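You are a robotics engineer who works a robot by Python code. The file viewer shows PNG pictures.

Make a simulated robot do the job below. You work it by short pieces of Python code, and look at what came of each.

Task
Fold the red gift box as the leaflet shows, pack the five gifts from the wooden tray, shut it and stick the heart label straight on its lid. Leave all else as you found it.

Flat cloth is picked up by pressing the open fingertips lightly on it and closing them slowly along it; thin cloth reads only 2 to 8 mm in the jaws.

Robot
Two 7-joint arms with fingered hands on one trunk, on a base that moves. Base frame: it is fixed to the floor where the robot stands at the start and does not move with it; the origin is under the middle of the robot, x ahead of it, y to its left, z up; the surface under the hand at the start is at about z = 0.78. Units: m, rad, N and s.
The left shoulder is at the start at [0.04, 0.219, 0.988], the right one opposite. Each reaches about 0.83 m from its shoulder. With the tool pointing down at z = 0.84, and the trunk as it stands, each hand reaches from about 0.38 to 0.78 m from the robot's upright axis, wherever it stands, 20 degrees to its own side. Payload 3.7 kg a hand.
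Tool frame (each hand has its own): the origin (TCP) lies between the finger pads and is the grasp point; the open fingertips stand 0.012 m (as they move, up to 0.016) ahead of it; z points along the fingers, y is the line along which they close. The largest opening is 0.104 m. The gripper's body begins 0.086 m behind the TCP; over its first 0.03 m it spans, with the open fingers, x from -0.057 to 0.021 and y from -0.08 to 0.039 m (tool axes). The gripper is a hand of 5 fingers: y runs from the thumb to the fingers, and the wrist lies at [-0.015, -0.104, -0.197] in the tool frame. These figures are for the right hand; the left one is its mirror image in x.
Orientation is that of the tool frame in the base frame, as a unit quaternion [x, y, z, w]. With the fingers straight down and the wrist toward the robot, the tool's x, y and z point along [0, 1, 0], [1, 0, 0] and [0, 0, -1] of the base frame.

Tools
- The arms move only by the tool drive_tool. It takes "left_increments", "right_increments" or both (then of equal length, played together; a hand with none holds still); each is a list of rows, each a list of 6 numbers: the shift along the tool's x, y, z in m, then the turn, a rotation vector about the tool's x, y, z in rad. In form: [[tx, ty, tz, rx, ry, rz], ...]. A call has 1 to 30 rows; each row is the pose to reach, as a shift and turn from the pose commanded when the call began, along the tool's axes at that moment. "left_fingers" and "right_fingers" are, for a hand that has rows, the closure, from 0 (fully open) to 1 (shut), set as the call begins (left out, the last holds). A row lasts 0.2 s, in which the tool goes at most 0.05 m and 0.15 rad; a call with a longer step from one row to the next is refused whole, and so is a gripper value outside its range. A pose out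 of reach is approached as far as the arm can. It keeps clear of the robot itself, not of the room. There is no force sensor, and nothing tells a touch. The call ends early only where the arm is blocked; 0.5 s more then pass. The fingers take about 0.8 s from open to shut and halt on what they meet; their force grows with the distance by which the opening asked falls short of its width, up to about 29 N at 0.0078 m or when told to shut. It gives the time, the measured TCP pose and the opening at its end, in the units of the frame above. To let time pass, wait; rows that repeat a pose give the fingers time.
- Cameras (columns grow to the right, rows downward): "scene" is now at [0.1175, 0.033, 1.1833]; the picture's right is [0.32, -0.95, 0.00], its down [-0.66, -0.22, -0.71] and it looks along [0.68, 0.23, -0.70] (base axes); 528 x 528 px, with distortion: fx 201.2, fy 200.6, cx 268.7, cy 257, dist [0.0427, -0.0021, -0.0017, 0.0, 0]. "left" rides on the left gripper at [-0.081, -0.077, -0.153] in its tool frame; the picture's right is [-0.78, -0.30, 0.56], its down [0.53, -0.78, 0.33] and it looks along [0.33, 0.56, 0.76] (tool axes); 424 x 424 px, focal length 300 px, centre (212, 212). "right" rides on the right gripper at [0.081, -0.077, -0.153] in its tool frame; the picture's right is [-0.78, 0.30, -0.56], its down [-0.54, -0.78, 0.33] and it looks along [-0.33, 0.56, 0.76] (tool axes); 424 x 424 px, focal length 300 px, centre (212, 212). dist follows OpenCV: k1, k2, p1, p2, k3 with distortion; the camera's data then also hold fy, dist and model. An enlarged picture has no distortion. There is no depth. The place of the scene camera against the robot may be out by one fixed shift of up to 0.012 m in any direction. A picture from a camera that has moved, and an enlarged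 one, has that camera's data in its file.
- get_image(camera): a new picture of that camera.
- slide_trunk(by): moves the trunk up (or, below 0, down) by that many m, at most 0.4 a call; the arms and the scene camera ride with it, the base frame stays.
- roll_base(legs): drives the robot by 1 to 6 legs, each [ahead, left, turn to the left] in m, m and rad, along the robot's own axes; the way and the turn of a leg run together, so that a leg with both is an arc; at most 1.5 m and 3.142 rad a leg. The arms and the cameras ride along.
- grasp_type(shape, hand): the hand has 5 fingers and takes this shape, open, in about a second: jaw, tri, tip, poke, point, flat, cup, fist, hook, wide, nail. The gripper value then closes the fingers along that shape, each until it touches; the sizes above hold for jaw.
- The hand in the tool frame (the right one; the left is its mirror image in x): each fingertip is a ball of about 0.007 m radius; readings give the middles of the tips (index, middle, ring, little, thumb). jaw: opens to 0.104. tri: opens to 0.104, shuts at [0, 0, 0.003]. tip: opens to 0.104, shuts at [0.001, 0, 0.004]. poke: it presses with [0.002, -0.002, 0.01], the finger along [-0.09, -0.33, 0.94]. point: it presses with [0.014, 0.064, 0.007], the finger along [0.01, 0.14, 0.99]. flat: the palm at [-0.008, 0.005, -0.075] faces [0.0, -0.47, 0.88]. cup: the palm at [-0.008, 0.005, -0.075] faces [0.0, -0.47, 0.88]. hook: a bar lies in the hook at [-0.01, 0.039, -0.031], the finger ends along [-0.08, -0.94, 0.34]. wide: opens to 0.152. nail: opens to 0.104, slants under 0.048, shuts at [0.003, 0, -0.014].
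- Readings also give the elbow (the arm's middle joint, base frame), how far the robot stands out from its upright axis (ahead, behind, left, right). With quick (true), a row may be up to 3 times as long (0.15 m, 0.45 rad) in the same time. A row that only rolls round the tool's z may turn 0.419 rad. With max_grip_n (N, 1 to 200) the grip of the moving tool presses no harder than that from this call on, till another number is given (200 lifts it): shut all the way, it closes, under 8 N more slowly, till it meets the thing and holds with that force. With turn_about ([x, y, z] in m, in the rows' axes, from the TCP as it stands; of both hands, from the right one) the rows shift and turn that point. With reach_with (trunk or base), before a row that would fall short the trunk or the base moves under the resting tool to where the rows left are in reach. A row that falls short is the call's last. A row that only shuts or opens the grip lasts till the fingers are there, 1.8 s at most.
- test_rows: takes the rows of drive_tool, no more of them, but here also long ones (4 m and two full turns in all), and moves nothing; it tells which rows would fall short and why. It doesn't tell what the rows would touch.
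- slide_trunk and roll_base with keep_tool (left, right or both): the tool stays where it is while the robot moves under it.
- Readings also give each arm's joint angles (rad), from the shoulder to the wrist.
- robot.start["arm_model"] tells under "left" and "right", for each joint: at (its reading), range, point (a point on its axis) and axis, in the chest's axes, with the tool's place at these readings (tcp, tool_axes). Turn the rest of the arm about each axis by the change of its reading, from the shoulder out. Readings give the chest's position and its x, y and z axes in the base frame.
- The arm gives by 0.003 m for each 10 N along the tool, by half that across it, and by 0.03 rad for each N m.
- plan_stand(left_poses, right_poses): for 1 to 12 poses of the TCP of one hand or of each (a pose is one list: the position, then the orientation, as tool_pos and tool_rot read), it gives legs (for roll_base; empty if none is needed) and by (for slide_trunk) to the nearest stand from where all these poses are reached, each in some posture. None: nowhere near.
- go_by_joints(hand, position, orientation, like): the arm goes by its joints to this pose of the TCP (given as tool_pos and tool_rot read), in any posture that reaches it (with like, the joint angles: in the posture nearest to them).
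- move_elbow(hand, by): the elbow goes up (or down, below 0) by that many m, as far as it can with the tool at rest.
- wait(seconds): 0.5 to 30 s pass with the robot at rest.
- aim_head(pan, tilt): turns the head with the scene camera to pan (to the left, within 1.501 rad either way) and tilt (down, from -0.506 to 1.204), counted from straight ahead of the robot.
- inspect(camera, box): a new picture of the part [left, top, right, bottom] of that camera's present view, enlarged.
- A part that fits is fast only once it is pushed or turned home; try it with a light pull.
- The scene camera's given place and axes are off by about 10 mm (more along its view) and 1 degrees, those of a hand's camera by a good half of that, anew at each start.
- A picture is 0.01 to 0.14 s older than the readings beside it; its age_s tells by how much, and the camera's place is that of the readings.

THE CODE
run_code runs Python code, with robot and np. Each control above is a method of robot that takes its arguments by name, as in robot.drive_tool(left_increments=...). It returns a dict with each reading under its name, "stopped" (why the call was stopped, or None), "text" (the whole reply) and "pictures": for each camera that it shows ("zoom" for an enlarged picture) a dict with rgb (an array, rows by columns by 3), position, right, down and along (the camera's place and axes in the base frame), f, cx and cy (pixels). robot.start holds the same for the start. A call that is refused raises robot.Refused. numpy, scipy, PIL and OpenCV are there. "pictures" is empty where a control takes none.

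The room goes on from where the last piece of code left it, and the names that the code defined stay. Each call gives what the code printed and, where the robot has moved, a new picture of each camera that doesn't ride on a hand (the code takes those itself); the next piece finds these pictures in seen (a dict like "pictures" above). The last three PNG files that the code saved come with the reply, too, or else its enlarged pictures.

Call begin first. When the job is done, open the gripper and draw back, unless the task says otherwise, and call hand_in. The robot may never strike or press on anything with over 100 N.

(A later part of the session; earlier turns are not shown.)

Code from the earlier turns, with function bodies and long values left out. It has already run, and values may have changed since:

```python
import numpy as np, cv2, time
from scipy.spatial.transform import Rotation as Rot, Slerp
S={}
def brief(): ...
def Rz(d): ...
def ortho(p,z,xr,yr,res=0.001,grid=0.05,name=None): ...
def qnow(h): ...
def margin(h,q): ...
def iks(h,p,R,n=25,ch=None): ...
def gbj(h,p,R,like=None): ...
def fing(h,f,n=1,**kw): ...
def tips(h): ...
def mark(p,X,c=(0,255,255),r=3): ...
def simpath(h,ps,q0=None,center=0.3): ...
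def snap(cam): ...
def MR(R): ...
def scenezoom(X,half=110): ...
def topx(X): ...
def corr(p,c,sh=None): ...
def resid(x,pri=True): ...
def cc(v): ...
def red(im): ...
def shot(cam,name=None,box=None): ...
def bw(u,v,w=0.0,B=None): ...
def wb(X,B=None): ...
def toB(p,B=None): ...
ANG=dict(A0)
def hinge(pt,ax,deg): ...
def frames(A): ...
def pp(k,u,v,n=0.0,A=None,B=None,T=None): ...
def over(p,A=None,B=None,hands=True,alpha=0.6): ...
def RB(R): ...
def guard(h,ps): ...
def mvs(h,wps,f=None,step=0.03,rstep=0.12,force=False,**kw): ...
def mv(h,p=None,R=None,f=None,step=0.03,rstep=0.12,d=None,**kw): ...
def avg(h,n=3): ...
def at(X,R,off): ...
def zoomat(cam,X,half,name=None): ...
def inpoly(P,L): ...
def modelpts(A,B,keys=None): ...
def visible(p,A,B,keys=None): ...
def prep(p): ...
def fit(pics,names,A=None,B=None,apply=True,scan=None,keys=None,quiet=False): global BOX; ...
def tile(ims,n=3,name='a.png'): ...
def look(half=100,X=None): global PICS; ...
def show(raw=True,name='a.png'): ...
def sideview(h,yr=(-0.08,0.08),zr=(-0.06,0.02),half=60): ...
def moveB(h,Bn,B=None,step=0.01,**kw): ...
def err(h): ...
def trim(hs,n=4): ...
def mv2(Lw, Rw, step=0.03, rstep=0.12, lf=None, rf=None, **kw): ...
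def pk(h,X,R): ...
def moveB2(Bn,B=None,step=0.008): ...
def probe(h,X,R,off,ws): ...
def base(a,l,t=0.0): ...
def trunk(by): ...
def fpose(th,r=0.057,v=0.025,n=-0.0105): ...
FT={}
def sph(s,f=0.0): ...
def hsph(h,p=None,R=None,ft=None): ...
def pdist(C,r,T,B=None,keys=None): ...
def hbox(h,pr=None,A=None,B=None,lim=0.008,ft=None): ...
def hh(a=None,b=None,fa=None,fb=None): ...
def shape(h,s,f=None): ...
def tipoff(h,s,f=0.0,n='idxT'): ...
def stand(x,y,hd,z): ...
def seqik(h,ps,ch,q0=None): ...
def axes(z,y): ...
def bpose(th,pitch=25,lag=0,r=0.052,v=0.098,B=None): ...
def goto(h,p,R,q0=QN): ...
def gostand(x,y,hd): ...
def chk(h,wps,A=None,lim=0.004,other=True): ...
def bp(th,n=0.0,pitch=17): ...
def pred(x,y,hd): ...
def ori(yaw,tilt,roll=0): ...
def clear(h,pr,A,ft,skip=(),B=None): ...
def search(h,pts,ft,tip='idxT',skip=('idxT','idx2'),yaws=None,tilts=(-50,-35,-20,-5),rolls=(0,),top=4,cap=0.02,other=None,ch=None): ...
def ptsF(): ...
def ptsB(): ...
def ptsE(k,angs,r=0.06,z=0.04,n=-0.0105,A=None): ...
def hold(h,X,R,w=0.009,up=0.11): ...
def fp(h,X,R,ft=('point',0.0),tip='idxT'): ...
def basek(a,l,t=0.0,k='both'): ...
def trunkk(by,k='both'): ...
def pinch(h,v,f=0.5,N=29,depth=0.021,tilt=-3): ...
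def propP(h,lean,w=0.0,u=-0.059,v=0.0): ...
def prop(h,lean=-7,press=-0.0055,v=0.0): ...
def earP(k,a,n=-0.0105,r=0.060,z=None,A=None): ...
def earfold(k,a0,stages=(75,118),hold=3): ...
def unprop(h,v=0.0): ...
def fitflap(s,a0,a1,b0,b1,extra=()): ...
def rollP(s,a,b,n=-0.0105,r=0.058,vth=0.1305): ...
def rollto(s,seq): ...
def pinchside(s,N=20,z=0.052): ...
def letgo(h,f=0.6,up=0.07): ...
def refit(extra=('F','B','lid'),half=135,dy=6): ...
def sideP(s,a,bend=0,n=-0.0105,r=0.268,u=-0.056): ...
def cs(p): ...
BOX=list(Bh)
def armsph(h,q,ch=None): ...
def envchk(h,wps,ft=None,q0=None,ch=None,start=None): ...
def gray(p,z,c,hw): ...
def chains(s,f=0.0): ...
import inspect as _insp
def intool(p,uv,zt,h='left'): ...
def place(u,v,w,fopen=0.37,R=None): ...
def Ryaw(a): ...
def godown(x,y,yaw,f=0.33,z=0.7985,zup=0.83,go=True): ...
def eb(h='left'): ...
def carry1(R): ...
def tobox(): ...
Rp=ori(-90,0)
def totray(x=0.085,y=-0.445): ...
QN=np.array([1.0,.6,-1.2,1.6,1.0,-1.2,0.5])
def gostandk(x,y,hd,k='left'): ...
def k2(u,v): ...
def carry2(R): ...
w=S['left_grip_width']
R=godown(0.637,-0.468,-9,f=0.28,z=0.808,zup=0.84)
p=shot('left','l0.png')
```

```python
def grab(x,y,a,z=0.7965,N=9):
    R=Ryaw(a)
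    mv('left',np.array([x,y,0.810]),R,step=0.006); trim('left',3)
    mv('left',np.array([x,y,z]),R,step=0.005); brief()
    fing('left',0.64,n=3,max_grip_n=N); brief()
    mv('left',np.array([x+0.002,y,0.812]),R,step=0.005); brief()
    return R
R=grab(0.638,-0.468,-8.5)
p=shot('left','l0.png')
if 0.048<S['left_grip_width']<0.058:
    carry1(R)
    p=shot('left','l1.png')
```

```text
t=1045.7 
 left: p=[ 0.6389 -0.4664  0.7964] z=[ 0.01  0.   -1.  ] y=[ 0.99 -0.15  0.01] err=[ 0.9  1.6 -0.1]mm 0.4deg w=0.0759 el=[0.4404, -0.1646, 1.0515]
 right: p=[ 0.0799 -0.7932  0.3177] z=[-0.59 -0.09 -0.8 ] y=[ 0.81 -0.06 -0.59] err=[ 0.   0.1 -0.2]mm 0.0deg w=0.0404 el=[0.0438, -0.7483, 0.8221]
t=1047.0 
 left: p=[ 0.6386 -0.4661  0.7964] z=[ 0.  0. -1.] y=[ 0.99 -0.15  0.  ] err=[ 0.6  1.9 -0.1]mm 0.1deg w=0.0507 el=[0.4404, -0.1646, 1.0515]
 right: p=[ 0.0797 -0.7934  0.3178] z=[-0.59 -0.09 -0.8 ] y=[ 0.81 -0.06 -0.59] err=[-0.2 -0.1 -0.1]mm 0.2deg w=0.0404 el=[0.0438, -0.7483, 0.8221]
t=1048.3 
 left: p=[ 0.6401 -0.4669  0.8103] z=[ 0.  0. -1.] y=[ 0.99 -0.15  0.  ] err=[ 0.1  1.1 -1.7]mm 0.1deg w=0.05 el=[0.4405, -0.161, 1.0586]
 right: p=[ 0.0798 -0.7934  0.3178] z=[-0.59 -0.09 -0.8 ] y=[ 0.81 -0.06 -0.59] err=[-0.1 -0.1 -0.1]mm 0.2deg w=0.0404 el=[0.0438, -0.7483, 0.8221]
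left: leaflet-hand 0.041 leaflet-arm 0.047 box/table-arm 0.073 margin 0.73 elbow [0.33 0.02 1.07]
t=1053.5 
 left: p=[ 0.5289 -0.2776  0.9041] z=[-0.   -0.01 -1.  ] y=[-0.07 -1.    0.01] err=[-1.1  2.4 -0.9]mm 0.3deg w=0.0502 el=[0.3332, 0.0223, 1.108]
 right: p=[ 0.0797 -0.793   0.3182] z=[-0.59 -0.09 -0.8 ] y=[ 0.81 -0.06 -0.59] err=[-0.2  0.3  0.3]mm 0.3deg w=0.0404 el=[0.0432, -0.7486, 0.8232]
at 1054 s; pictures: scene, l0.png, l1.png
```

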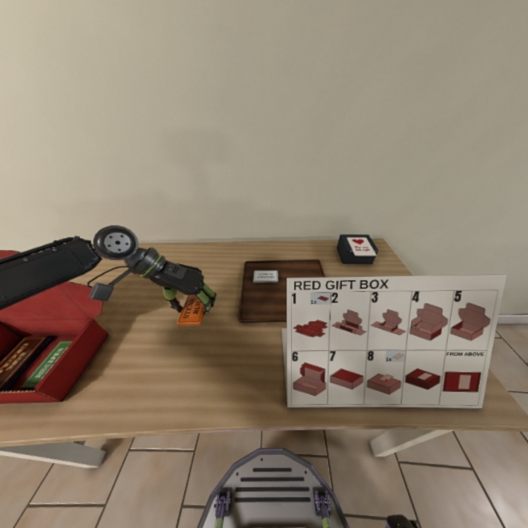

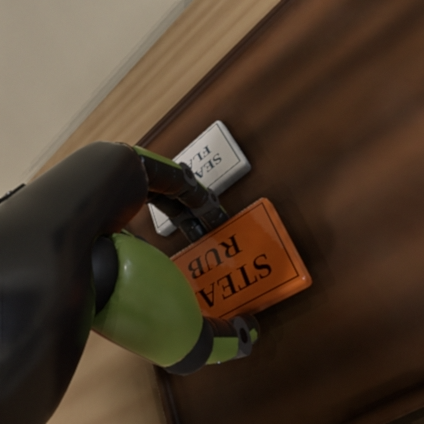

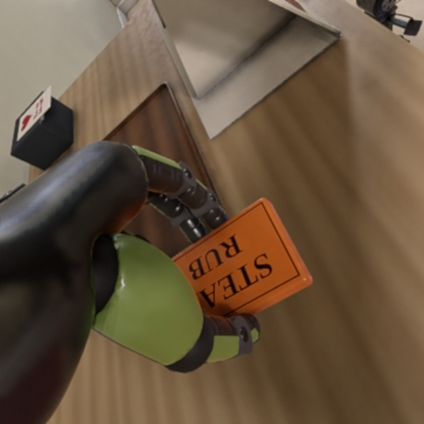

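```python
tobox()
u,v=0.004,-0.040
wps=[(bw(u-0.01,v,0.12),Rp),(bw(u,v,0.10),Rp),(bw(u,v,0.04),Rp)]
c=chk('left',wps)
mvs('left',wps[:2],step=0.02); mvs('left',wps[2:],step=0.012); trim('left',2)
place(u,v,0.0238,fopen=0.39)
look(100); show(raw=False)
```

```text
base None [-0.0157, -0.4188, -0.074]
base None [-0.0232, -0.0822, -0.073]
t=1057.9 
 left: p=[0.4275 0.0823 0.9042] z=[-0.   -0.01 -1.  ] y=[-0.07 -1.    0.01] err=[0. 0. 0.]mm 0.0deg w=0.0499 el=[0.2325, 0.3822, 1.1091]
 right: p=[-0.0222 -0.4353  0.3184] z=[-0.59 -0.09 -0.8 ] y=[ 0.81 -0.06 -0.59] err=[0. 0. 0.]mm 0.0deg w=0.0404 el=[-0.0575, -0.3893, 0.8244]
left near {} hh 0.646 ik (True, 0.71)
t=1064.9 
 left: p=[0.4811 0.086  0.8032] z=[-0. -0. -1.] y=[-0.09 -1.    0.  ] err=[-1.1  1.4 -0.3]mm 0.1deg w=0.0501 el=[0.265, 0.3453, 1.0622]
 right: p=[-0.0223 -0.4354  0.3182] z=[-0.59 -0.09 -0.8 ] y=[ 0.81 -0.06 -0.59] err=[-0.1 -0.1 -0.2]mm 0.0deg w=0.0404 el=[-0.0594, -0.3909, 0.8202]
t=1066.4 
 left: p=[0.4811 0.0863 0.8031] z=[-0. -0. -1.] y=[-0.09 -1.    0.  ] err=[-1.1  1.7 -0.4]mm 0.2deg w=0.0642 el=[0.265, 0.3453, 1.0622]
 right: p=[-0.0223 -0.4354  0.3182] z=[-0.59 -0.09 -0.8 ] y=[ 0.81 -0.06 -0.59] err=[-0.1 -0.1 -0.2]mm 0.0deg w=0.0404 el=[-0.0594, -0.3909, 0.8202]
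left near {} hh 0.645 ik (True, 0.62)
{}
at 1069 s; pictures: scene, a.png
```

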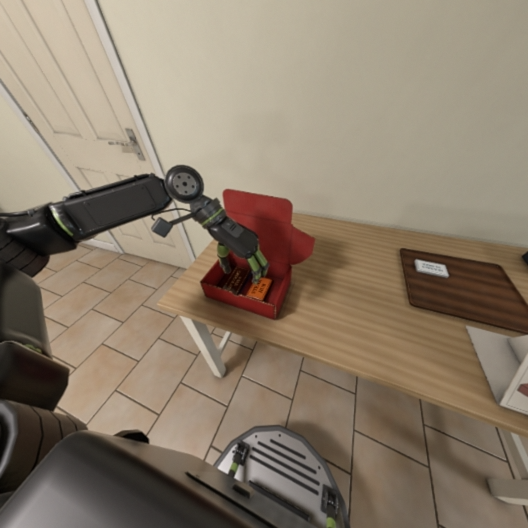

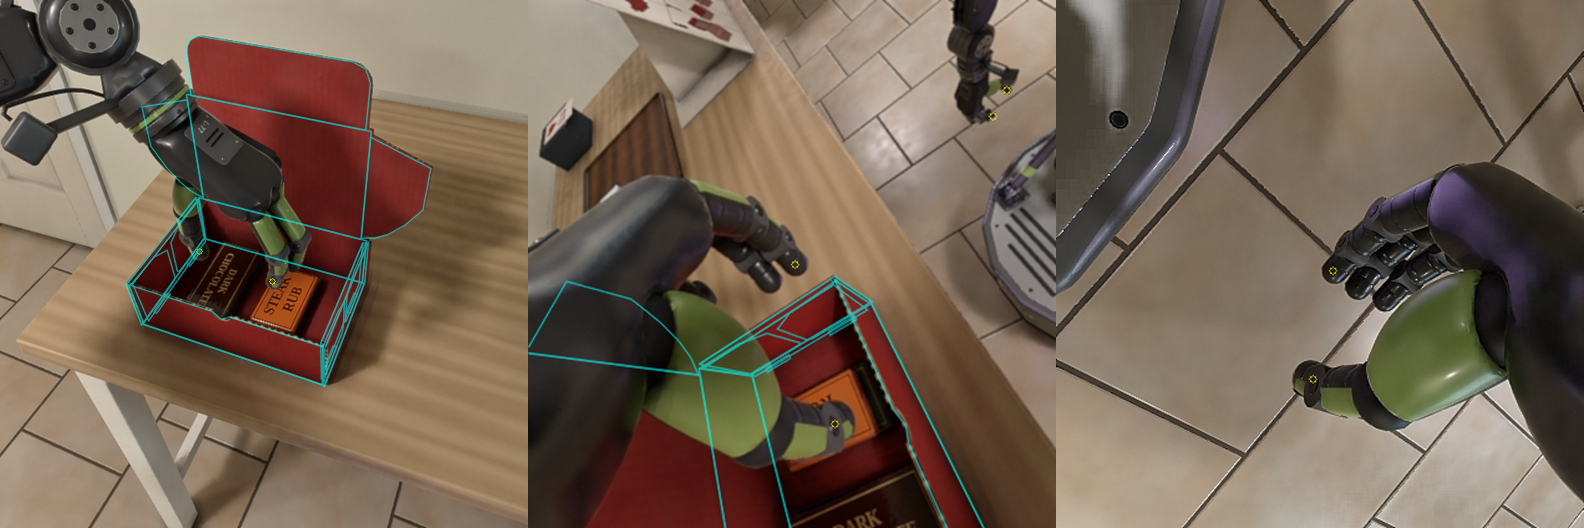

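```python
totray(0.085,-0.44)
mvs('left',[(np.array([0.60,-0.33,0.93]),Ryaw(-55)),(np.array([0.72,-0.46,0.86]),Ryaw(-10))],f=0.28)
R=godown(0.7325,-0.4768,-4,f=0.28,z=0.808,zup=0.84)
p=shot('left','l0.png')
im=ortho(p,0.798,(0.66,0.82),(-0.58,-0.38),res=0.0003,grid=0.02,name='o.png')
```

```text
base None [-0.0194, -0.4416, -0.072]
base None [0.0845, -0.4395, -0.074]
t=1073.2 
 left: p=[ 0.4998 -0.2584  0.968 ] z=[-0. -0. -1.] y=[-0.09 -1.    0.  ] err=[0. 0. 0.]mm 0.0deg w=0.0642 el=[0.3168, 0.0405, 1.1269]
 right: p=[ 0.0873 -0.7926  0.3168] z=[-0.59 -0.1  -0.8 ] y=[ 0.81 -0.06 -0.59] err=[0. 0. 0.]mm 0.0deg w=0.0404 el=[0.0494, -0.7474, 0.8215]
left: leaflet-hand 0.100 leaflet-arm 0.100 box/table-arm 0.146 margin 0.54 elbow [ 0.45 -0.22  1.06]
t=1080.7 
 left: p=[ 0.732  -0.478   0.8203] z=[-0.  0. -1.] y=[ 1.   -0.07 -0.  ] err=[-0.8  0.5 -1.1]mm 0.1deg w=0.0758 el=[0.4572, -0.2247, 1.077]
 right: p=[ 0.0878 -0.7932  0.3165] z=[-0.59 -0.09 -0.8 ] y=[ 0.81 -0.06 -0.59] err=[ 0.5 -0.6 -0.3]mm 0.3deg w=0.0404 el=[0.0474, -0.7482, 0.8201]
at 1081 s; pictures: scene, l0.png, o.png
```

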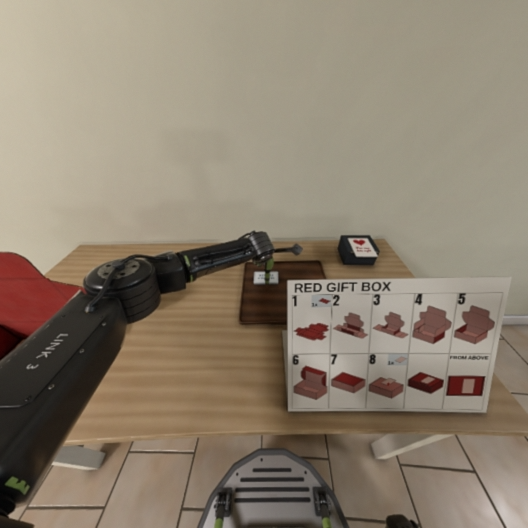

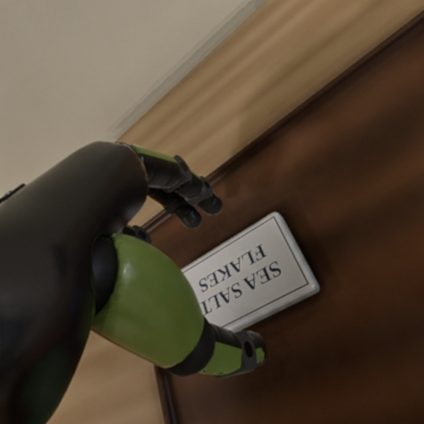

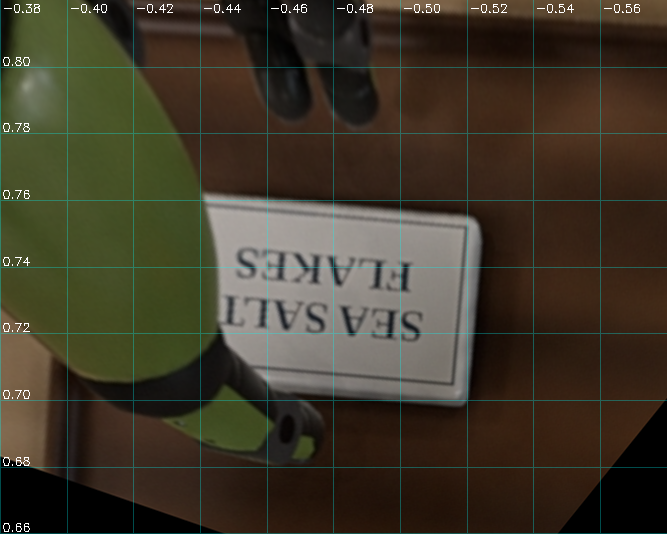

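```python
R=grab(0.7318,-0.4772,-4.5)
if 0.046<S['left_grip_width']<0.058:
    carry1(R)
    p=shot('left','l1.png')
    tobox()
    u,v=0.004,0.049
    wps=[(bw(u-0.01,v,0.12),Rp),(bw(u,v,0.10),Rp),(bw(u,v,0.05),Rp)]
    c=chk('left',wps)
    mvs('left',wps[:2],step=0.02); mvs('left',wps[2:],step=0.012); trim('left',2)
    look(100); show(raw=False)
```

```text
t=1084.5 
 left: p=[ 0.7335 -0.4769  0.798 ] z=[ 0. -0. -1.] y=[ 1.   -0.07  0.  ] err=[1.7 0.3 1.5]mm 0.3deg w=0.0755 el=[0.4553, -0.228, 1.065]
 right: p=[ 0.0876 -0.7933  0.3165] z=[-0.59 -0.09 -0.8 ] y=[ 0.81 -0.06 -0.59] err=[ 0.3 -0.7 -0.3]mm 0.3deg w=0.0404 el=[0.0526, -0.7495, 0.8238]
t=1086.1 
 left: p=[ 0.7331 -0.4765  0.7982] z=[ 0.  0. -1.] y=[ 1.   -0.07 -0.  ] err=[1.3 0.7 1.7]mm 0.3deg w=0.0509 el=[0.4553, -0.228, 1.065]
 right: p=[ 0.0878 -0.7933  0.3165] z=[-0.59 -0.09 -0.8 ] y=[ 0.81 -0.06 -0.59] err=[ 0.5 -0.7 -0.3]mm 0.3deg w=0.0404 el=[0.0524, -0.748, 0.8212]
t=1087.3 
 left: p=[ 0.7358 -0.4767  0.8109] z=[-0.  0. -1.] y=[ 1.   -0.07 -0.  ] err=[ 2.   0.5 -1.1]mm 0.3deg w=0.0505 el=[0.4539, -0.2272, 1.0732]
 right: p=[ 0.0878 -0.7933  0.3165] z=[-0.59 -0.09 -0.8 ] y=[ 0.81 -0.06 -0.59] err=[ 0.5 -0.7 -0.3]mm 0.3deg w=0.0404 el=[0.0524, -0.748, 0.8212]
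left: leaflet-hand 0.097 leaflet-arm 0.105 box/table-arm 0.072 margin 0.55 elbow [0.34 0.02 1.07]
t=1092.7 
 left: p=[ 0.5311 -0.2785  0.9063] z=[-0. -0. -1.] y=[-0.07 -1.    0.  ] err=[1.1 1.5 1.3]mm 0.2deg w=0.0505 el=[0.3397, 0.0252, 1.1183]
 right: p=[ 0.0875 -0.7924  0.3178] z=[-0.59 -0.1  -0.8 ] y=[ 0.81 -0.06 -0.59] err=[0.2 0.2 1. ]mm 0.1deg w=0.0404 el=[0.0539, -0.7472, 0.822]
base None [-0.0189, -0.4197, -0.07]
base None [-0.0164, -0.0828, -0.082]
t=1096.5 
 left: p=[0.4298 0.0764 0.9073] z=[ 0.  0. -1.] y=[-0.08 -1.   -0.  ] err=[0. 0. 0.]mm 0.0deg w=0.0504 el=[0.243, 0.3804, 1.1226]
 right: p=[-0.018  -0.4341  0.3186] z=[-0.59 -0.09 -0.8 ] y=[ 0.81 -0.07 -0.59] err=[0. 0. 0.]mm 0.0deg w=0.0404 el=[-0.0535, -0.3909, 0.824]
left near {} hh 0.662 ik (True, 0.58)
at 1103 s; pictures: scene, l1.png, a.png
```

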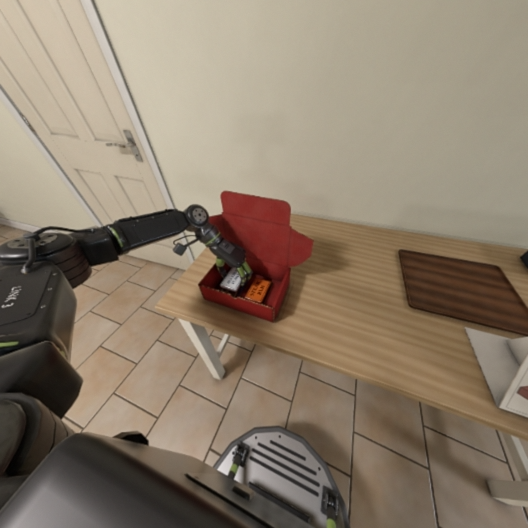

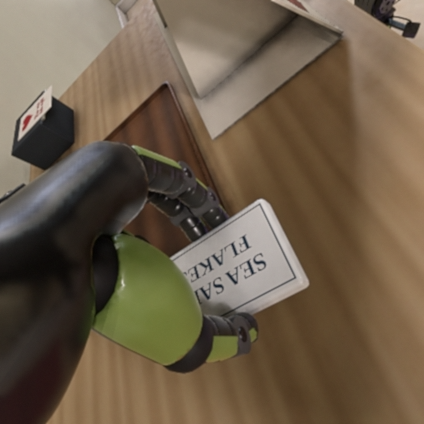

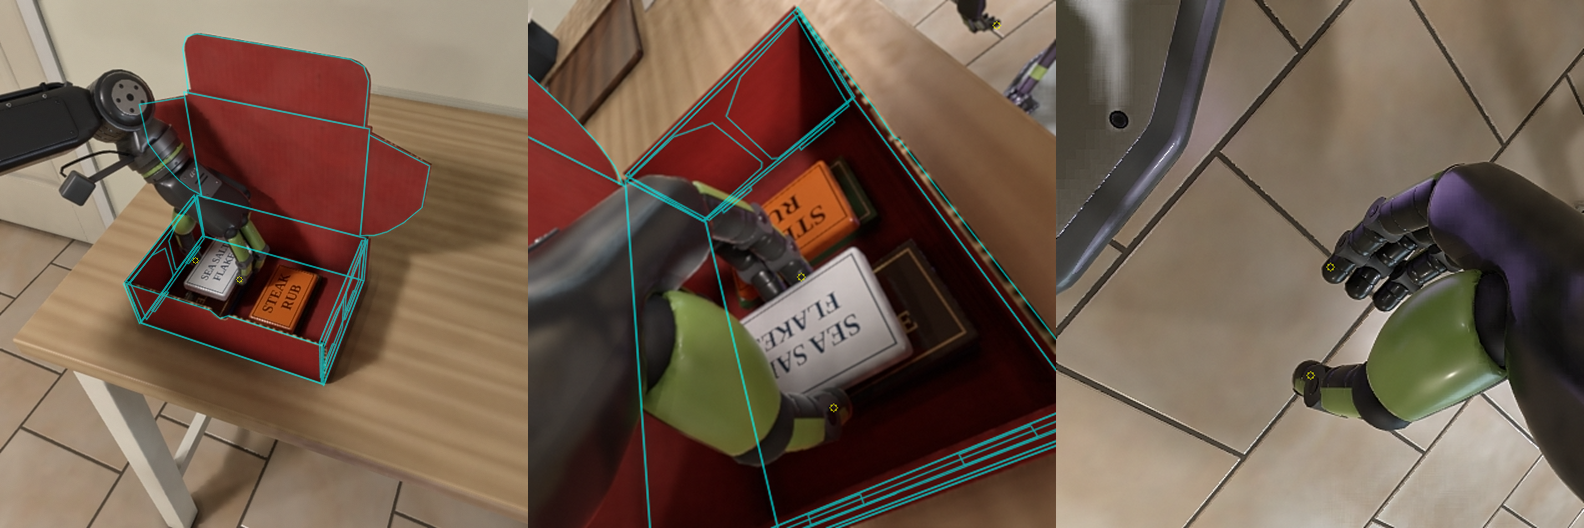

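```python
place(u,v,0.0338,fopen=0.39)
look(100); show(raw=False)
import os
print([f for f in os.listdir('.') if not f[0].isdigit()][:80])
```

```text
t=1103.5 
 left: p=[0.4913 0.1736 0.8115] z=[ 0.  0. -1.] y=[-0.1 -1.  -0. ] err=[ 0.7  0.4 -2. ]mm 0.1deg w=0.0493 el=[0.2482, 0.3712, 1.0828]
 right: p=[-0.0174 -0.4349  0.3173] z=[-0.59 -0.09 -0.8 ] y=[ 0.81 -0.07 -0.59] err=[ 0.6 -0.8 -1.3]mm 0.2deg w=0.0404 el=[-0.0522, -0.3921, 0.8235]
t=1104.9 
 left: p=[0.4914 0.1736 0.8119] z=[ 0.  0. -1.] y=[-0.09 -1.   -0.  ] err=[ 0.8  0.4 -1.6]mm 0.1deg w=0.0645 el=[0.248, 0.3706, 1.0772]
 right: p=[-0.0174 -0.435   0.3173] z=[-0.59 -0.09 -0.8 ] y=[ 0.81 -0.07 -0.59] err=[ 0.6 -0.9 -1.3]mm 0.2deg w=0.0404 el=[-0.0522, -0.3921, 0.8235]
left near {} hh 0.678 ik (True, 0.55)
{}
['l1.png', 'now.json', '.link', 'cal.pkl', '.new', 'a.png', '.mark', 'c.png', '.shown', 'l0.png', 'z.png', 'printed.txt', 'pics', 'o.png', 'b.png']
at 1108 s; pictures: scene, a.png
```

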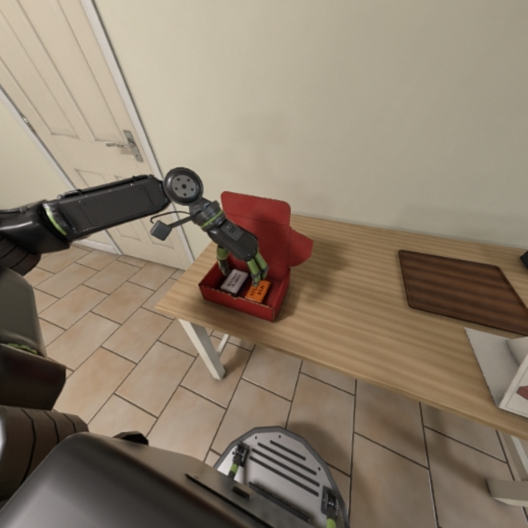

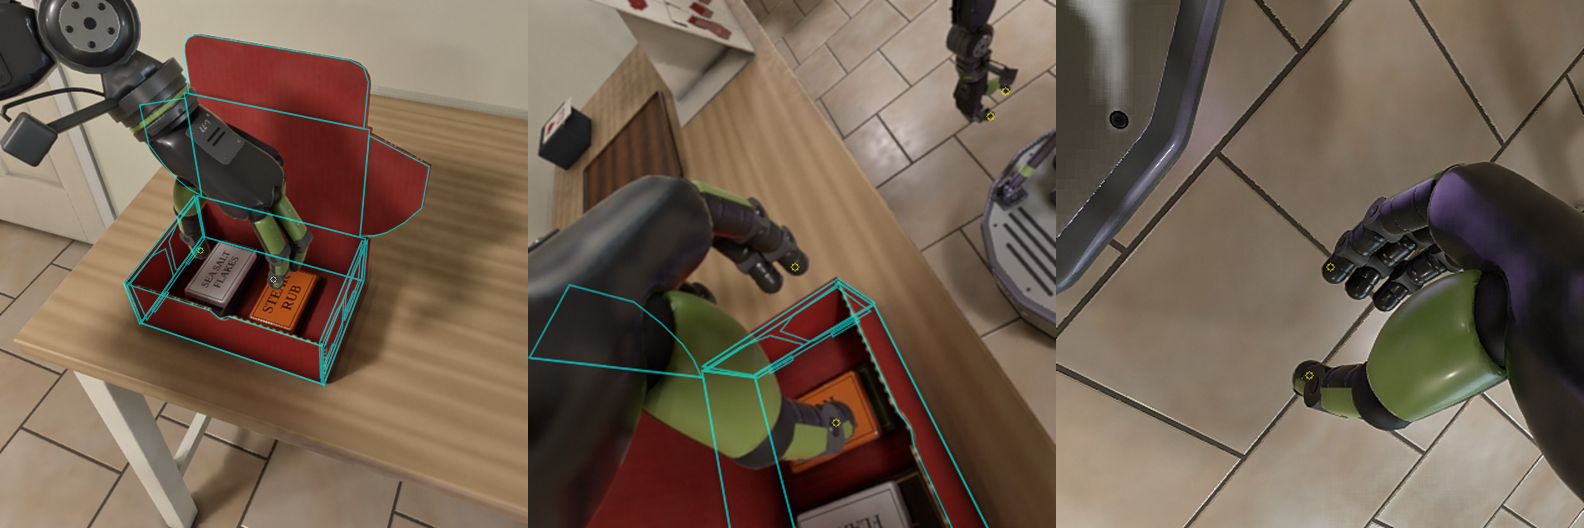

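```python
print(S['trunk travel left (down, up)'],S['chest position'])
A0=dict(ANG)
for th in (0,45,90,115):
    A=dict(ANG,wR=th)
    print(th,wb(pp('wR',0.27,-0.162,0.0,A)).round(4),wb(pp('wR',0.27,-0.162,-0.01,A)).round(4))
print(wb(pp('tuck',0.32,-0.065,0.0)).round(4), wb(pp('tuck',0.381,0,0.0)).round(4))
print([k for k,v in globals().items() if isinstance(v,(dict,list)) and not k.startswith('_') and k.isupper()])
for s in ('poke','point','tip','jaw'): print(s,tipoff('right',s,0.0))
```

```text
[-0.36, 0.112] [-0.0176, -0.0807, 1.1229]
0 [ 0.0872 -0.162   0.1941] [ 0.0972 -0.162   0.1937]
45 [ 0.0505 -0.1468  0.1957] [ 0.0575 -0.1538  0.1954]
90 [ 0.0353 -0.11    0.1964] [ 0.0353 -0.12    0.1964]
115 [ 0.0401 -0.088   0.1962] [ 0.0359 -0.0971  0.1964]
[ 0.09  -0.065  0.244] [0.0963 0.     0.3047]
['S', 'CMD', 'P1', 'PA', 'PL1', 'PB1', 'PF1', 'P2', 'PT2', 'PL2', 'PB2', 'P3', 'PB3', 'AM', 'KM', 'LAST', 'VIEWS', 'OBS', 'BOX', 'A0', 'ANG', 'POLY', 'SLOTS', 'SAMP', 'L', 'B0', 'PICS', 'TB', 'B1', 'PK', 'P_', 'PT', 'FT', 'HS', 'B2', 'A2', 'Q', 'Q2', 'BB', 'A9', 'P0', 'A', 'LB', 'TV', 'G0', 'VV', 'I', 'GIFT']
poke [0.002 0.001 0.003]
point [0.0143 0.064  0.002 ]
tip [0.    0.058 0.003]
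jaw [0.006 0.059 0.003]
at 1108 s; pictures: none, as the robot has not moved
```

```python
def wingpt(s,th,d=0.050,ub=0.268,n=-0.0087,A=None):
    k='wR' if s<0 else 'wL'
    A=dict(A or ANG); A[k]=th
    return pp(k,ub,s*(0.110+d),n,A),A
def holdpose(s,v=0.062,ub=0.321,tilt=0):
    return (pp('tuck',ub,s*v,0.0),ori(0,tilt))
for st in [(0.02,0.10),(0.05,0.10),(0.02,0.03),(0.05,0.17),(0.07,0.05)]:
  for z in (1.15,1.22):
    ch=stand(st[0],st[1],-5.4,z)
    out=[]
    for tilt in (0,-12):
        P,Rh=holdpose(-1,tilt=tilt)
        r=seqik('left',[(P+[0,0,0.085],Rh),(P,Rh)],ch,QN)
        out.append(None if r is None else (round(r[0],2),r[1][-1][0].round(2)))
    print(st,z,out)
```

```text
(0.02, 0.1) 1.15 [(0.59, array([ 1.83,  0.31, -1.68,  1.59,  1.19, -1.36,  1.35])), (0.59, array([ 1.8 ,  0.34, -1.69,  1.77,  0.91, -1.39,  1.53]))]
(0.02, 0.1) 1.22 [(0.61, array([ 1.65,  0.31, -1.67,  1.62,  1.01, -1.34,  1.4 ])), (0.58, array([ 1.59,  0.34, -1.68,  1.78,  0.71, -1.4 ,  1.56]))]
(0.05, 0.1) 1.15 [(0.58, array([ 1.87,  0.32, -1.71,  1.71,  1.21, -1.38,  1.45])), (0.58, array([ 1.85,  0.34, -1.74,  1.87,  0.94, -1.42,  1.63]))]
(0.05, 0.1) 1.22 [(0.6, array([ 1.69,  0.33, -1.71,  1.74,  1.02, -1.37,  1.5 ])), (0.56, array([ 1.65,  0.34, -1.74,  1.88,  0.73, -1.44,  1.66]))]
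(0.02, 0.03) 1.15 [(0.59, array([ 1.82,  0.52, -1.66,  1.74,  1.17, -1.35,  1.28])), (0.6, array([ 1.77,  0.56, -1.66,  1.92,  0.89, -1.37,  1.45]))]
(0.02, 0.03) 1.22 [(0.61, array([ 1.63,  0.53, -1.64,  1.77,  0.99, -1.33,  1.33])), (0.59, array([ 1.55,  0.57, -1.63,  1.92,  0.68, -1.37,  1.47]))]
(0.05, 0.17) 1.15 [(0.49, array([ 1.86,  0.1 , -1.71,  1.51,  1.23, -1.38,  1.46])), (0.52, array([ 1.85,  0.12, -1.74,  1.67,  0.97, -1.42,  1.65]))]
(0.05, 0.17) 1.22 [(0.51, array([ 1.69,  0.11, -1.71,  1.53,  1.04, -1.38,  1.52])), (0.52, array([ 1.65,  0.12, -1.74,  1.68,  0.77, -1.44,  1.68]))]
(0.07, 0.05) 1.15 [(0.57, array([ 1.89,  0.49, -1.72,  1.9 ,  1.2 , -1.39,  1.47])), (0.46, array([ 1.87,  0.51, -1.74,  2.06,  0.93, -1.44,  1.64]))]
(0.07, 0.05) 1.22 [(0.59, array([ 1.7 ,  0.49, -1.72,  1.93,  1.  , -1.38,  1.52])), (0.45, array([ 1.65,  0.51, -1.74,  2.07,  0.71, -1.46,  1.67]))]
at 1108 s; pictures: none, as the robot has not moved
```

```python
import types
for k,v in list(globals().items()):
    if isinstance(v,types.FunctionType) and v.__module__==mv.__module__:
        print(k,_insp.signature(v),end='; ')
print()
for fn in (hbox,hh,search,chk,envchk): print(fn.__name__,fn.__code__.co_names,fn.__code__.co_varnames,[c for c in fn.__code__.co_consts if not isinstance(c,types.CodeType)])
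print({k:type(v) for k,v in FT.items()})
```

```text
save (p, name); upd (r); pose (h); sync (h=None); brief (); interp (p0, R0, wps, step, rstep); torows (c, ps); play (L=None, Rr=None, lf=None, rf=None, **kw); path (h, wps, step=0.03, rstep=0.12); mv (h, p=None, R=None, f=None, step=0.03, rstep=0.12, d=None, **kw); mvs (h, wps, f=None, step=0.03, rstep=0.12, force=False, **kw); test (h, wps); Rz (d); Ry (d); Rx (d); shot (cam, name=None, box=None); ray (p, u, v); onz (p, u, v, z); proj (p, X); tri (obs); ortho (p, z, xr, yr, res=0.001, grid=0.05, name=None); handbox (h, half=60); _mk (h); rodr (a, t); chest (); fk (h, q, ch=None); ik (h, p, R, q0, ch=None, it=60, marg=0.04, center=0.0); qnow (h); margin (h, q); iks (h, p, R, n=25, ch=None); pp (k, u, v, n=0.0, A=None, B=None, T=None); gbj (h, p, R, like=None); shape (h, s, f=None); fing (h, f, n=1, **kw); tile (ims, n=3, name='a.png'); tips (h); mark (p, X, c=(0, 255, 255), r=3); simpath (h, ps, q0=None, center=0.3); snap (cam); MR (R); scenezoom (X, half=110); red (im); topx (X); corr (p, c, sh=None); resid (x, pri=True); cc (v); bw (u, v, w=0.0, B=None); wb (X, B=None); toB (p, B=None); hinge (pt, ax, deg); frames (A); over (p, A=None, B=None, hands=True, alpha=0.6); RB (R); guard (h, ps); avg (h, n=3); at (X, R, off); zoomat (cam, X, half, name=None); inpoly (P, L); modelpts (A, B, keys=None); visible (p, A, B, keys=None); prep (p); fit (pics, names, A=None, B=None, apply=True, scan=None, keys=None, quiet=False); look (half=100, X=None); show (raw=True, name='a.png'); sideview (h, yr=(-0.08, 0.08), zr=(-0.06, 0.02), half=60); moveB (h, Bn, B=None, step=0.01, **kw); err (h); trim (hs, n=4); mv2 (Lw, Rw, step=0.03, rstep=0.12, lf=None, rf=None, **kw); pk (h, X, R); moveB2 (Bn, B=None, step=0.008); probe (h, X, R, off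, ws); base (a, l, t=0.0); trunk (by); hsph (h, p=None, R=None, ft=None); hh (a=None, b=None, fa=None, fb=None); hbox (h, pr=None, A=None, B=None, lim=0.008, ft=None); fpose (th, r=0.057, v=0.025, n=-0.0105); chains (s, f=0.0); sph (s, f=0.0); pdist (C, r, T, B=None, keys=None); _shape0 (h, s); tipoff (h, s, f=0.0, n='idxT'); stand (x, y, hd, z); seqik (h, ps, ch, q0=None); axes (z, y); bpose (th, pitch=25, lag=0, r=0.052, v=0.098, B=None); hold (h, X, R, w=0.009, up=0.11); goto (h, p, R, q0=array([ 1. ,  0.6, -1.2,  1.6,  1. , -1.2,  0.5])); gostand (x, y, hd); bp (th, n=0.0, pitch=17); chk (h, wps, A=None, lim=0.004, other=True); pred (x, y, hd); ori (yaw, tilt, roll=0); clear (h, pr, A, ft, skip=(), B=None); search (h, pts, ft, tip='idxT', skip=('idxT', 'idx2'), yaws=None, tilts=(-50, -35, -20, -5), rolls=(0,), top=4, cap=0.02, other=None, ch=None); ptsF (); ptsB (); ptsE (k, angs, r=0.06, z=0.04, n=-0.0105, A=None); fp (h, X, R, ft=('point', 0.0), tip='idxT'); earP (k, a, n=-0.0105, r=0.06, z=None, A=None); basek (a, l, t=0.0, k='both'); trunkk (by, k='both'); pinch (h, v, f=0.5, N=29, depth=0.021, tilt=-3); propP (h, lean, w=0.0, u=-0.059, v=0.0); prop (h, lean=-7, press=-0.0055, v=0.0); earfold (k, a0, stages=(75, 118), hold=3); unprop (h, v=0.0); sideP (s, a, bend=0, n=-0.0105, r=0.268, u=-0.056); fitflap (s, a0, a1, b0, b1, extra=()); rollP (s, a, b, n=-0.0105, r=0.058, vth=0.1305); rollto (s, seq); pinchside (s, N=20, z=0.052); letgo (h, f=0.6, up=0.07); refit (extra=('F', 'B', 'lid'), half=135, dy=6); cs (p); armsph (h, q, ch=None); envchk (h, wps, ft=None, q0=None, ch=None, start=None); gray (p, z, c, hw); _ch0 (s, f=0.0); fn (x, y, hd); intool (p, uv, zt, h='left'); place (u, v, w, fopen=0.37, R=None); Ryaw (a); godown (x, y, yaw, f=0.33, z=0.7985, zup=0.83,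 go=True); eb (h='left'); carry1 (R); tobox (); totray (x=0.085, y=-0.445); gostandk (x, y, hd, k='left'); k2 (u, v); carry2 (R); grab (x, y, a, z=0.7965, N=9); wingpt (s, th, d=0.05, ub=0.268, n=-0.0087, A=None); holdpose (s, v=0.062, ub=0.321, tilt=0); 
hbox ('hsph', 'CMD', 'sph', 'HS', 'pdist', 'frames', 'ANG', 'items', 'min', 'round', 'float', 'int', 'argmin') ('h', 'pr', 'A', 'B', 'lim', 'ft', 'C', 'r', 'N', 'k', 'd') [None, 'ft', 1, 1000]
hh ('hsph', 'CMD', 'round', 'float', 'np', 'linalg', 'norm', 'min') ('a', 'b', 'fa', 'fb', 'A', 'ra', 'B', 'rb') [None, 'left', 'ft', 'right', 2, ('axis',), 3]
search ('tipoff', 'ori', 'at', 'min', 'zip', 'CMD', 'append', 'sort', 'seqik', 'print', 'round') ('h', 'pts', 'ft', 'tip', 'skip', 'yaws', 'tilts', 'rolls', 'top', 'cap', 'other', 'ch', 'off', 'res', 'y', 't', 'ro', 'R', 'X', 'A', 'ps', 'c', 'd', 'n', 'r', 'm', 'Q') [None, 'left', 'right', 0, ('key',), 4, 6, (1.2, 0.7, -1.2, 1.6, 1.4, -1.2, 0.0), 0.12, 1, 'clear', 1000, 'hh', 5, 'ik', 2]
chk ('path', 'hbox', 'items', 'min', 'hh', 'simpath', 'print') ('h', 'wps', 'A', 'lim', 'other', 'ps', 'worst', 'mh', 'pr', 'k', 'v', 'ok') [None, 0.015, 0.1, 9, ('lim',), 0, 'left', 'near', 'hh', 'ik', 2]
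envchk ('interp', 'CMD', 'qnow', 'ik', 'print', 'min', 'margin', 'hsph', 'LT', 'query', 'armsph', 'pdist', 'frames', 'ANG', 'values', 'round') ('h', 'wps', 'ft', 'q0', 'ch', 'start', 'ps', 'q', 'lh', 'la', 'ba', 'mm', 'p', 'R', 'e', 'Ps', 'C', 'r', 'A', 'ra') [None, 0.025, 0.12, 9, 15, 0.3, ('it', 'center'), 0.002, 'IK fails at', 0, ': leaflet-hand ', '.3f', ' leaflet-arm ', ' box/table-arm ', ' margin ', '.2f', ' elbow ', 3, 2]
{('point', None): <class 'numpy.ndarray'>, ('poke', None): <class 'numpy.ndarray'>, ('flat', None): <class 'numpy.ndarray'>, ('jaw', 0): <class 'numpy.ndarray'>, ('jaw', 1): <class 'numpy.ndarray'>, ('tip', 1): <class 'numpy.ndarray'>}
at 1108 s; pictures: none, as the robot has not moved
```

```python
def armarm(qL,qR,ch):
    a=armsph('left',qL,ch); b=armsph('right',qR,ch)
    return float((np.linalg.norm(a[0][:,None]-b[0][None],axis=2)-a[1][:,None]-b[1][None]).min())
ch=stand(0.03,0.08,-5.4,1.18)
Ph=holdpose(-1,tilt=-3)
qL=seqik('left',[Ph],ch,QN)[1][-1][0]
res=[]
for ft in (('poke',0.0),('point',0.0)):
  off=tipoff('right',*ft)
  for az in (-10,5,20,35):   # finger direction: 0 = +v, positive = toward the robot
    for el in (0,15,30,45):
      for ro in (0,-30,30,60,90):
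        z=np.array([-np.sin(np.radians(az))*np.cos(np.radians(el)),np.cos(np.radians(az))*np.cos(np.radians(el)),-np.sin(np.radians(el))])
        y0=np.array([np.cos(np.radians(az)),np.sin(np.radians(az)),0]); x0=np.cross(y0,z)
        y=np.cos(np.radians(ro))*y0+np.sin(np.radians(ro))*np.cross(z,y0)
        R=Rz(BOX[2])*Rot.from_matrix(np.c_[np.cross(y,z),y,z])
        ps=[];c=9;m=9
        for th in (0,30,60,90,118):
            X,A=wingpt(-1,th)
            pr=(X-R.apply(off),R); ps.append(pr)
            cc_=clear('right',pr,A,ft,skip=('idxT','idx2'))
            c=min(c,cc_[0] if isinstance(cc_,tuple) else cc_)
            m=min(m,hh(Ph,pr,('jaw',1.0),ft))
        if c<0.0 or m<0.01: continue
        r=seqik('right',ps,ch,QN)
        if r is None: continue
        aa=min(armarm(qL,q[0],ch) for q in r[1])
        res.append((ft[0],az,el,ro,round(c,4),m,round(r[0],2),round(aa,3)))
res.sort(key=lambda t:-min(t[4],0.008)-min(t[5],0.03)*0.2-min(t[6],0.4)*0.02)
for t in res[:25]: print(t)
```

```text
('point', 35, 0, 0, 0.0084, 0.058, 0.49, 0.322)
('point', 35, 15, 0, 0.0082, 0.058, 0.58, 0.29)
('point', 35, 30, -30, 0.0092, 0.056, 0.41, 0.309)
('point', 35, 0, 30, 0.0075, 0.058, 0.56, 0.267)
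('point', 35, 0, 60, 0.0075, 0.058, 0.44, 0.218)
('point', 35, 45, -30, 0.0074, 0.054, 0.53, 0.27)
('poke', 20, 15, 90, 0.007, 0.048, 0.49, 0.16)
('point', 35, 30, 0, 0.007, 0.057, 0.7, 0.253)
('point', 35, 15, 30, 0.0069, 0.057, 0.67, 0.226)
('poke', 20, 0, 90, 0.0064, 0.054, 0.41, 0.211)
('point', 35, 15, 60, 0.0064, 0.053, 0.56, 0.167)
('point', 35, 15, -30, 0.0101, 0.058, 0.3, 0.32)
('poke', 20, 15, 60, 0.0059, 0.056, 0.72, 0.173)
('poke', 20, 30, 60, 0.0068, 0.024, 0.72, 0.122)
('point', 20, 0, -30, 0.0054, 0.058, 0.49, 0.328)
('point', 20, 15, -30, 0.0054, 0.058, 0.6, 0.328)
('poke', 20, 0, 60, 0.0053, 0.058, 0.66, 0.221)
('point', 35, 15, 90, 0.007, 0.034, 0.31, 0.136)
('point', 35, 45, 0, 0.0051, 0.048, 0.71, 0.213)
('poke', -10, 0, 0, 0.0048, 0.058, 0.57, 0.262)
('poke', 5, 15, -30, 0.0047, 0.054, 0.6, 0.278)
('poke', 5, 0, 0, 0.0046, 0.058, 0.66, 0.275)
('point', 20, 30, -30, 0.0045, 0.058, 0.7, 0.298)
('poke', 5, 15, 60, 0.0043, 0.058, 0.66, 0.16)
('poke', 35, 15, 60, 0.0041, 0.053, 0.55, 0.184)
at 1108 s; pictures: none, as the robot has not moved
```

```python
def Rside(s,az,el,ro=0):
    # s=-1: right hand from the right side; s=+1: mirrored for the left hand
    z=np.array([-np.sin(np.radians(az))*np.cos(np.radians(el)),np.cos(np.radians(az))*np.cos(np.radians(el)),-np.sin(np.radians(el))])
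    y0=np.array([np.cos(np.radians(az)),np.sin(np.radians(az)),0])
    y=np.cos(np.radians(ro))*y0+np.sin(np.radians(ro))*np.cross(z,y0)
    if s>0: z=z*[1,-1,1]; y=y*[1,-1,1]
    return Rz(BOX[2])*Rot.from_matrix(np.c_[np.cross(y,z),y,z])
gostand(-0.36,0.10,-5.4)
trunk(1.18-S['chest position'][2])
brief()
x0,y0,h0=S['robot x, y, heading']
Rpu=Rside(-1,35,15)
tgt=np.array([x0+0.45,y0-0.28,1.02])
goto('right',tgt,Rpu)
brief(); print(qnow('right').round(2),qnow('left').round(2))
```

```text
base None [-0.3599, 0.1021, -0.076]
trunk None [-0.3626, 0.1043, 1.1799]
t=1112.2 
 left: p=[0.0464 0.2794 1.0247] z=[ 0.  0. -1.] y=[-0.09 -1.   -0.  ] err=[0. 0. 0.]mm 0.0deg w=0.0645 el=[-0.1346, 0.5859, 1.193]
 right: p=[-0.3631 -0.2493  0.3746] z=[-0.59 -0.09 -0.8 ] y=[ 0.81 -0.06 -0.59] err=[0. 0. 0.]mm 0.0deg w=0.0404 el=[-0.397, -0.2044, 0.8814]
goto [ 0.71  0.74 -0.31  1.15  2.14 -1.62  0.04] [-0.1892 -0.3403  1.0122]
None []
t=1115.8 
 left: p=[0.0472 0.2779 1.0254] z=[ 0.  0. -1.] y=[-0.09 -1.   -0.  ] err=[ 0.8 -1.5  0.7]mm 0.0deg w=0.0645 el=[-0.1359, 0.5875, 1.1919]
 right: p=[ 0.0914 -0.1774  1.0209] z=[-0.48  0.84 -0.26] y=[ 0.87  0.49 -0.  ] err=[0. 0. 0.]mm 0.0deg w=0.0404 el=[-0.1975, -0.3496, 1.0223]
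[ 0.72  0.79 -0.39  1.17  2.22 -1.57  0.02] [ 1.65  1.15 -1.52  1.92  2.12 -1.24 -0.87]
at 1116 s; pictures: scene
```

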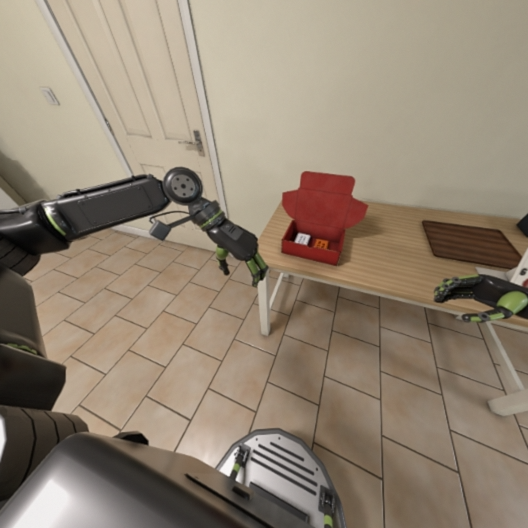

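```python
shape('right','point',0.0)
shape('left','jaw',0.55)
mv2([(np.array([x0+0.44,y0+0.10,1.13]),ori(0,-3))],[(np.array([x0+0.38,y0-0.18,1.0]),Rpu)])
brief(); print(qnow('right').round(2),qnow('left').round(2))
gostand(-0.1,0.085,-5.4); gostand(0.03,0.08,-5.4)
robot.aim_head(pan=0.08,tilt=0.65)
brief()
look(125); 
fit(PICS,['x','y','th','B','lid','tuck','wL','wR']) if False else None
refit(extra=('B','lid','tuck'))
show(raw=False)
```

```text
t=1124.6 
 left: p=[0.0812 0.201  1.1331] z=[ 0.05 -0.   -1.  ] y=[ 0.99 -0.09  0.05] err=[ 1.2 -1.2  3.1]mm 0.3deg w=0.0468 el=[-0.0817, 0.5151, 1.2902]
 right: p=[ 0.0187 -0.0793  0.9983] z=[-0.47  0.84 -0.26] y=[0.87 0.49 0.  ] err=[-1.3 -1.5 -1.7]mm 0.3deg w=0.0957 el=[-0.2601, -0.3593, 0.9911]
[ 0.39  0.85 -0.36  1.71  2.2  -1.22  0.13] [ 2.06  0.8  -1.59  2.17  1.35 -1.51  1.37]
base None [-0.105, 0.0834, -0.1]
base None [0.0323, 0.0834, -0.1]
t=1129.5 
 left: p=[0.4783 0.1684 1.1322] z=[ 0.05 -0.01 -1.  ] y=[ 0.99 -0.11  0.05] err=[0. 0. 0.]mm 0.0deg w=0.0468 el=[0.323, 0.4867, 1.2885]
 right: p=[ 0.4114 -0.1094  0.9983] z=[-0.46  0.85 -0.26] y=[0.88 0.47 0.  ] err=[0. 0. 0.]mm 0.0deg w=0.0957 el=[0.1243, -0.3836, 0.9903]
fit {'x': 485.0, 'y': 124.6, 'yaw': -5.6, 'B': 86.1, 'lid': 2.5, 'tuck': -4.1} inl 0.93
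at 1131 s; pictures: scene, a.png
```

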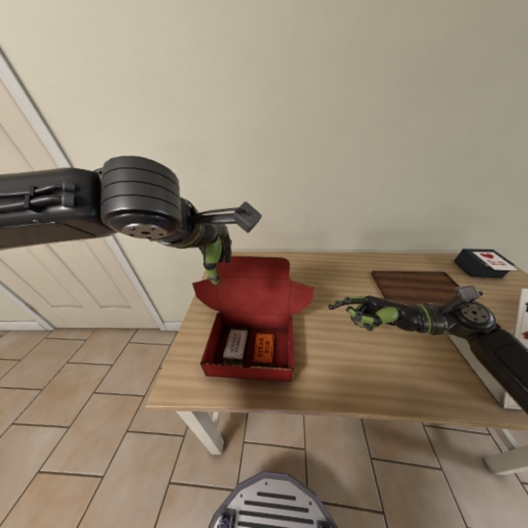

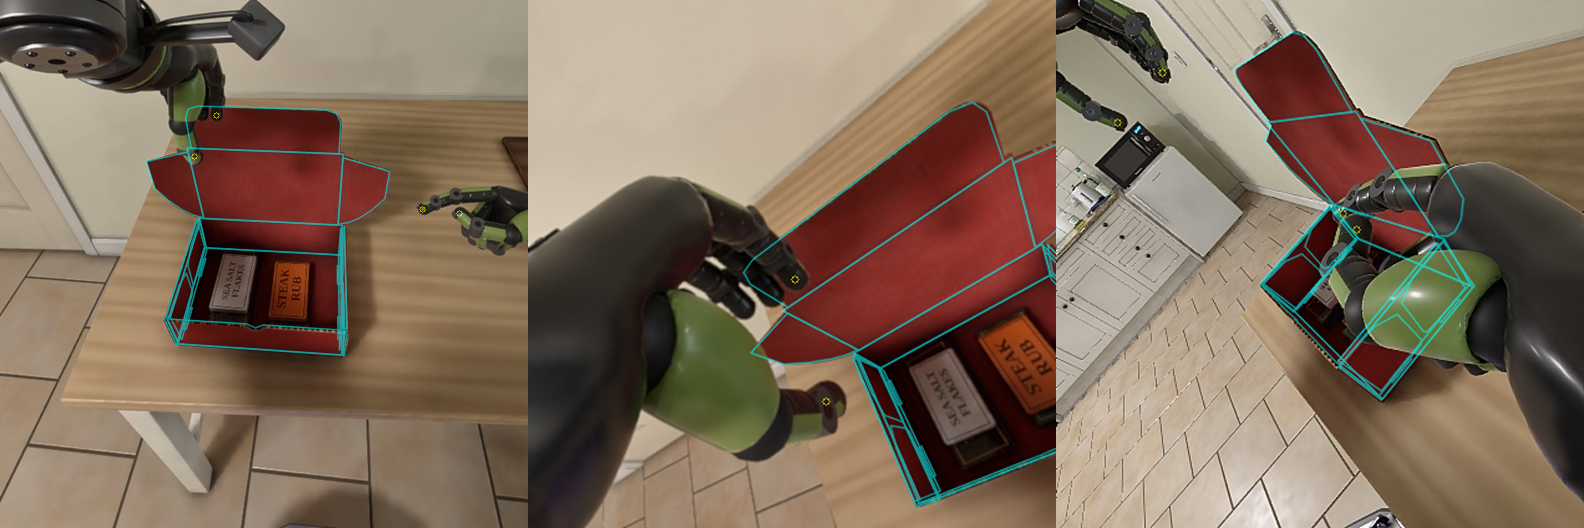

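```python
def holdtop(h,s,tilt=3,ub=0.320,v=0.062):
    P,Rh=holdpose(s,v=v,ub=ub,tilt=tilt)
    zt=Rh.apply([0,0,1])
    wps=[(P-0.10*zt,Rh),(P,Rh)]
    print(chk(h,wps,lim=0.008))
    mvs(h,wps[:1],f=0.55); trim(h,2)
    mvs(h,wps[1:],step=0.015); trim(h,2)
holdtop('left',-1)
brief()
look(125); show(raw=False)
```

```text
left near {} hh 0.135 ik (True, 0.39)
{}
t=1137.3 
 left: p=[0.566  0.0551 1.0234] z=[-0.06  0.   -1.  ] y=[ 0.99 -0.1  -0.06] err=[ 0.3  0.1 -0.2]mm 0.0deg w=0.0468 el=[0.3963, 0.3636, 1.2466]
 right: p=[ 0.4111 -0.1111  0.9991] z=[-0.46  0.85 -0.26] y=[0.88 0.47 0.  ] err=[-0.3 -1.7  0.8]mm 0.0deg w=0.0957 el=[0.1225, -0.3836, 0.9909]
at 1137 s; pictures: scene, a.png
```

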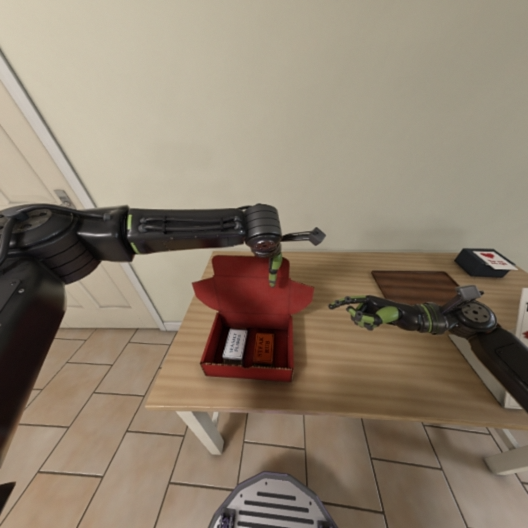

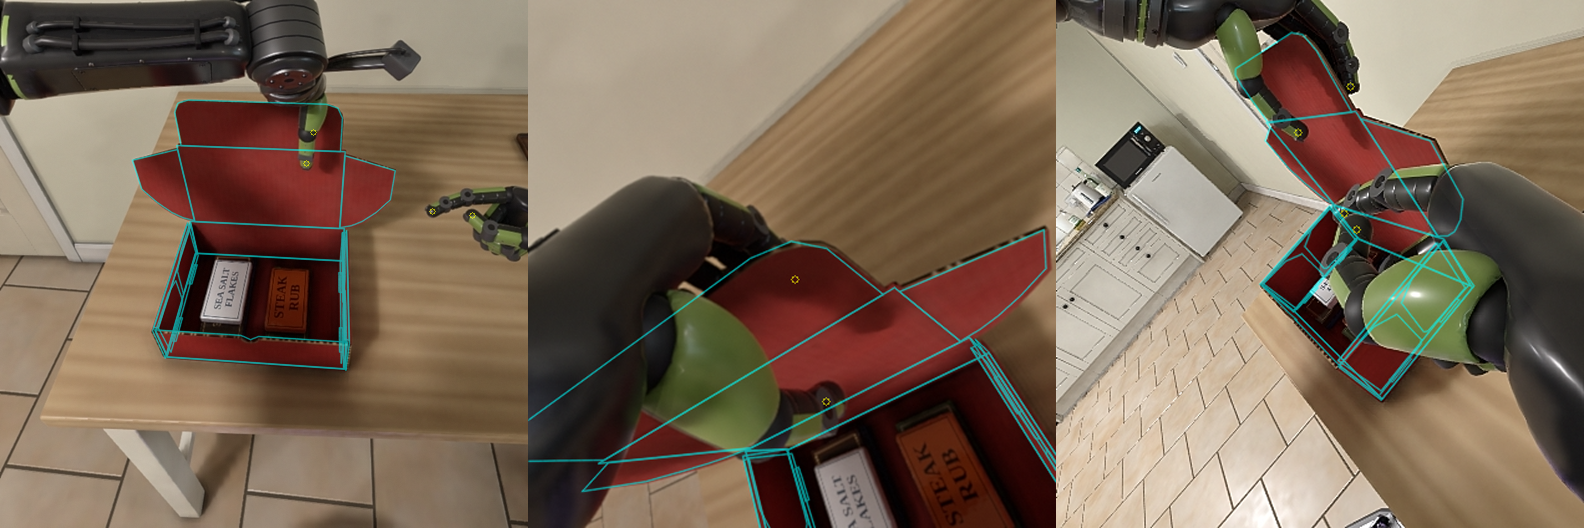

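```python
fing('left',1.0,n=4,max_grip_n=29); brief()
def wpose(s,th,n=-0.0087,d=0.050,ub=0.268):
    h='right' if s<0 else 'left'
    R=Rside(s,35,15); X,A=wingpt(s,th,n=n,d=d,ub=ub)
    return (X-R.apply(tipoff(h,'point',0.0)),R)
def tpose(h,X,R): return (X-R.apply(tipoff(h,'point',0.0)),R)
def wapproach(s):
    h='right' if s<0 else 'left'; R=Rside(s,35,15)
    wps=[tpose(h,bw(0.04,s*0.215,0.195),R),tpose(h,bw(0.118,s*0.215,0.192),R),wpose(s,0,n=-0.022)]
    chk(h,wps,lim=0.008)
    if h=='right': envchk(h,wps)
    return wps
wps=wapproach(-1)
```

```text
t=1140.0 
 left: p=[0.5654 0.0552 1.0221] z=[-0.06  0.   -1.  ] y=[ 0.99 -0.1  -0.06] err=[-0.3  0.1 -1.5]mm 0.2deg w=0.0002 el=[0.3963, 0.3636, 1.2466]
 right: p=[ 0.4113 -0.111   0.9991] z=[-0.46  0.85 -0.26] y=[0.88 0.47 0.  ] err=[-0.1 -1.6  0.8]mm 0.0deg w=0.0957 el=[0.1225, -0.3836, 0.9909]
right near {} hh 0.09 ik (True, 0.46)
right: leaflet-hand 0.102 leaflet-arm 0.108 box/table-arm 0.151 margin 0.46 elbow [ 0.24 -0.3   0.97]
at 1140 s; pictures: scene
```

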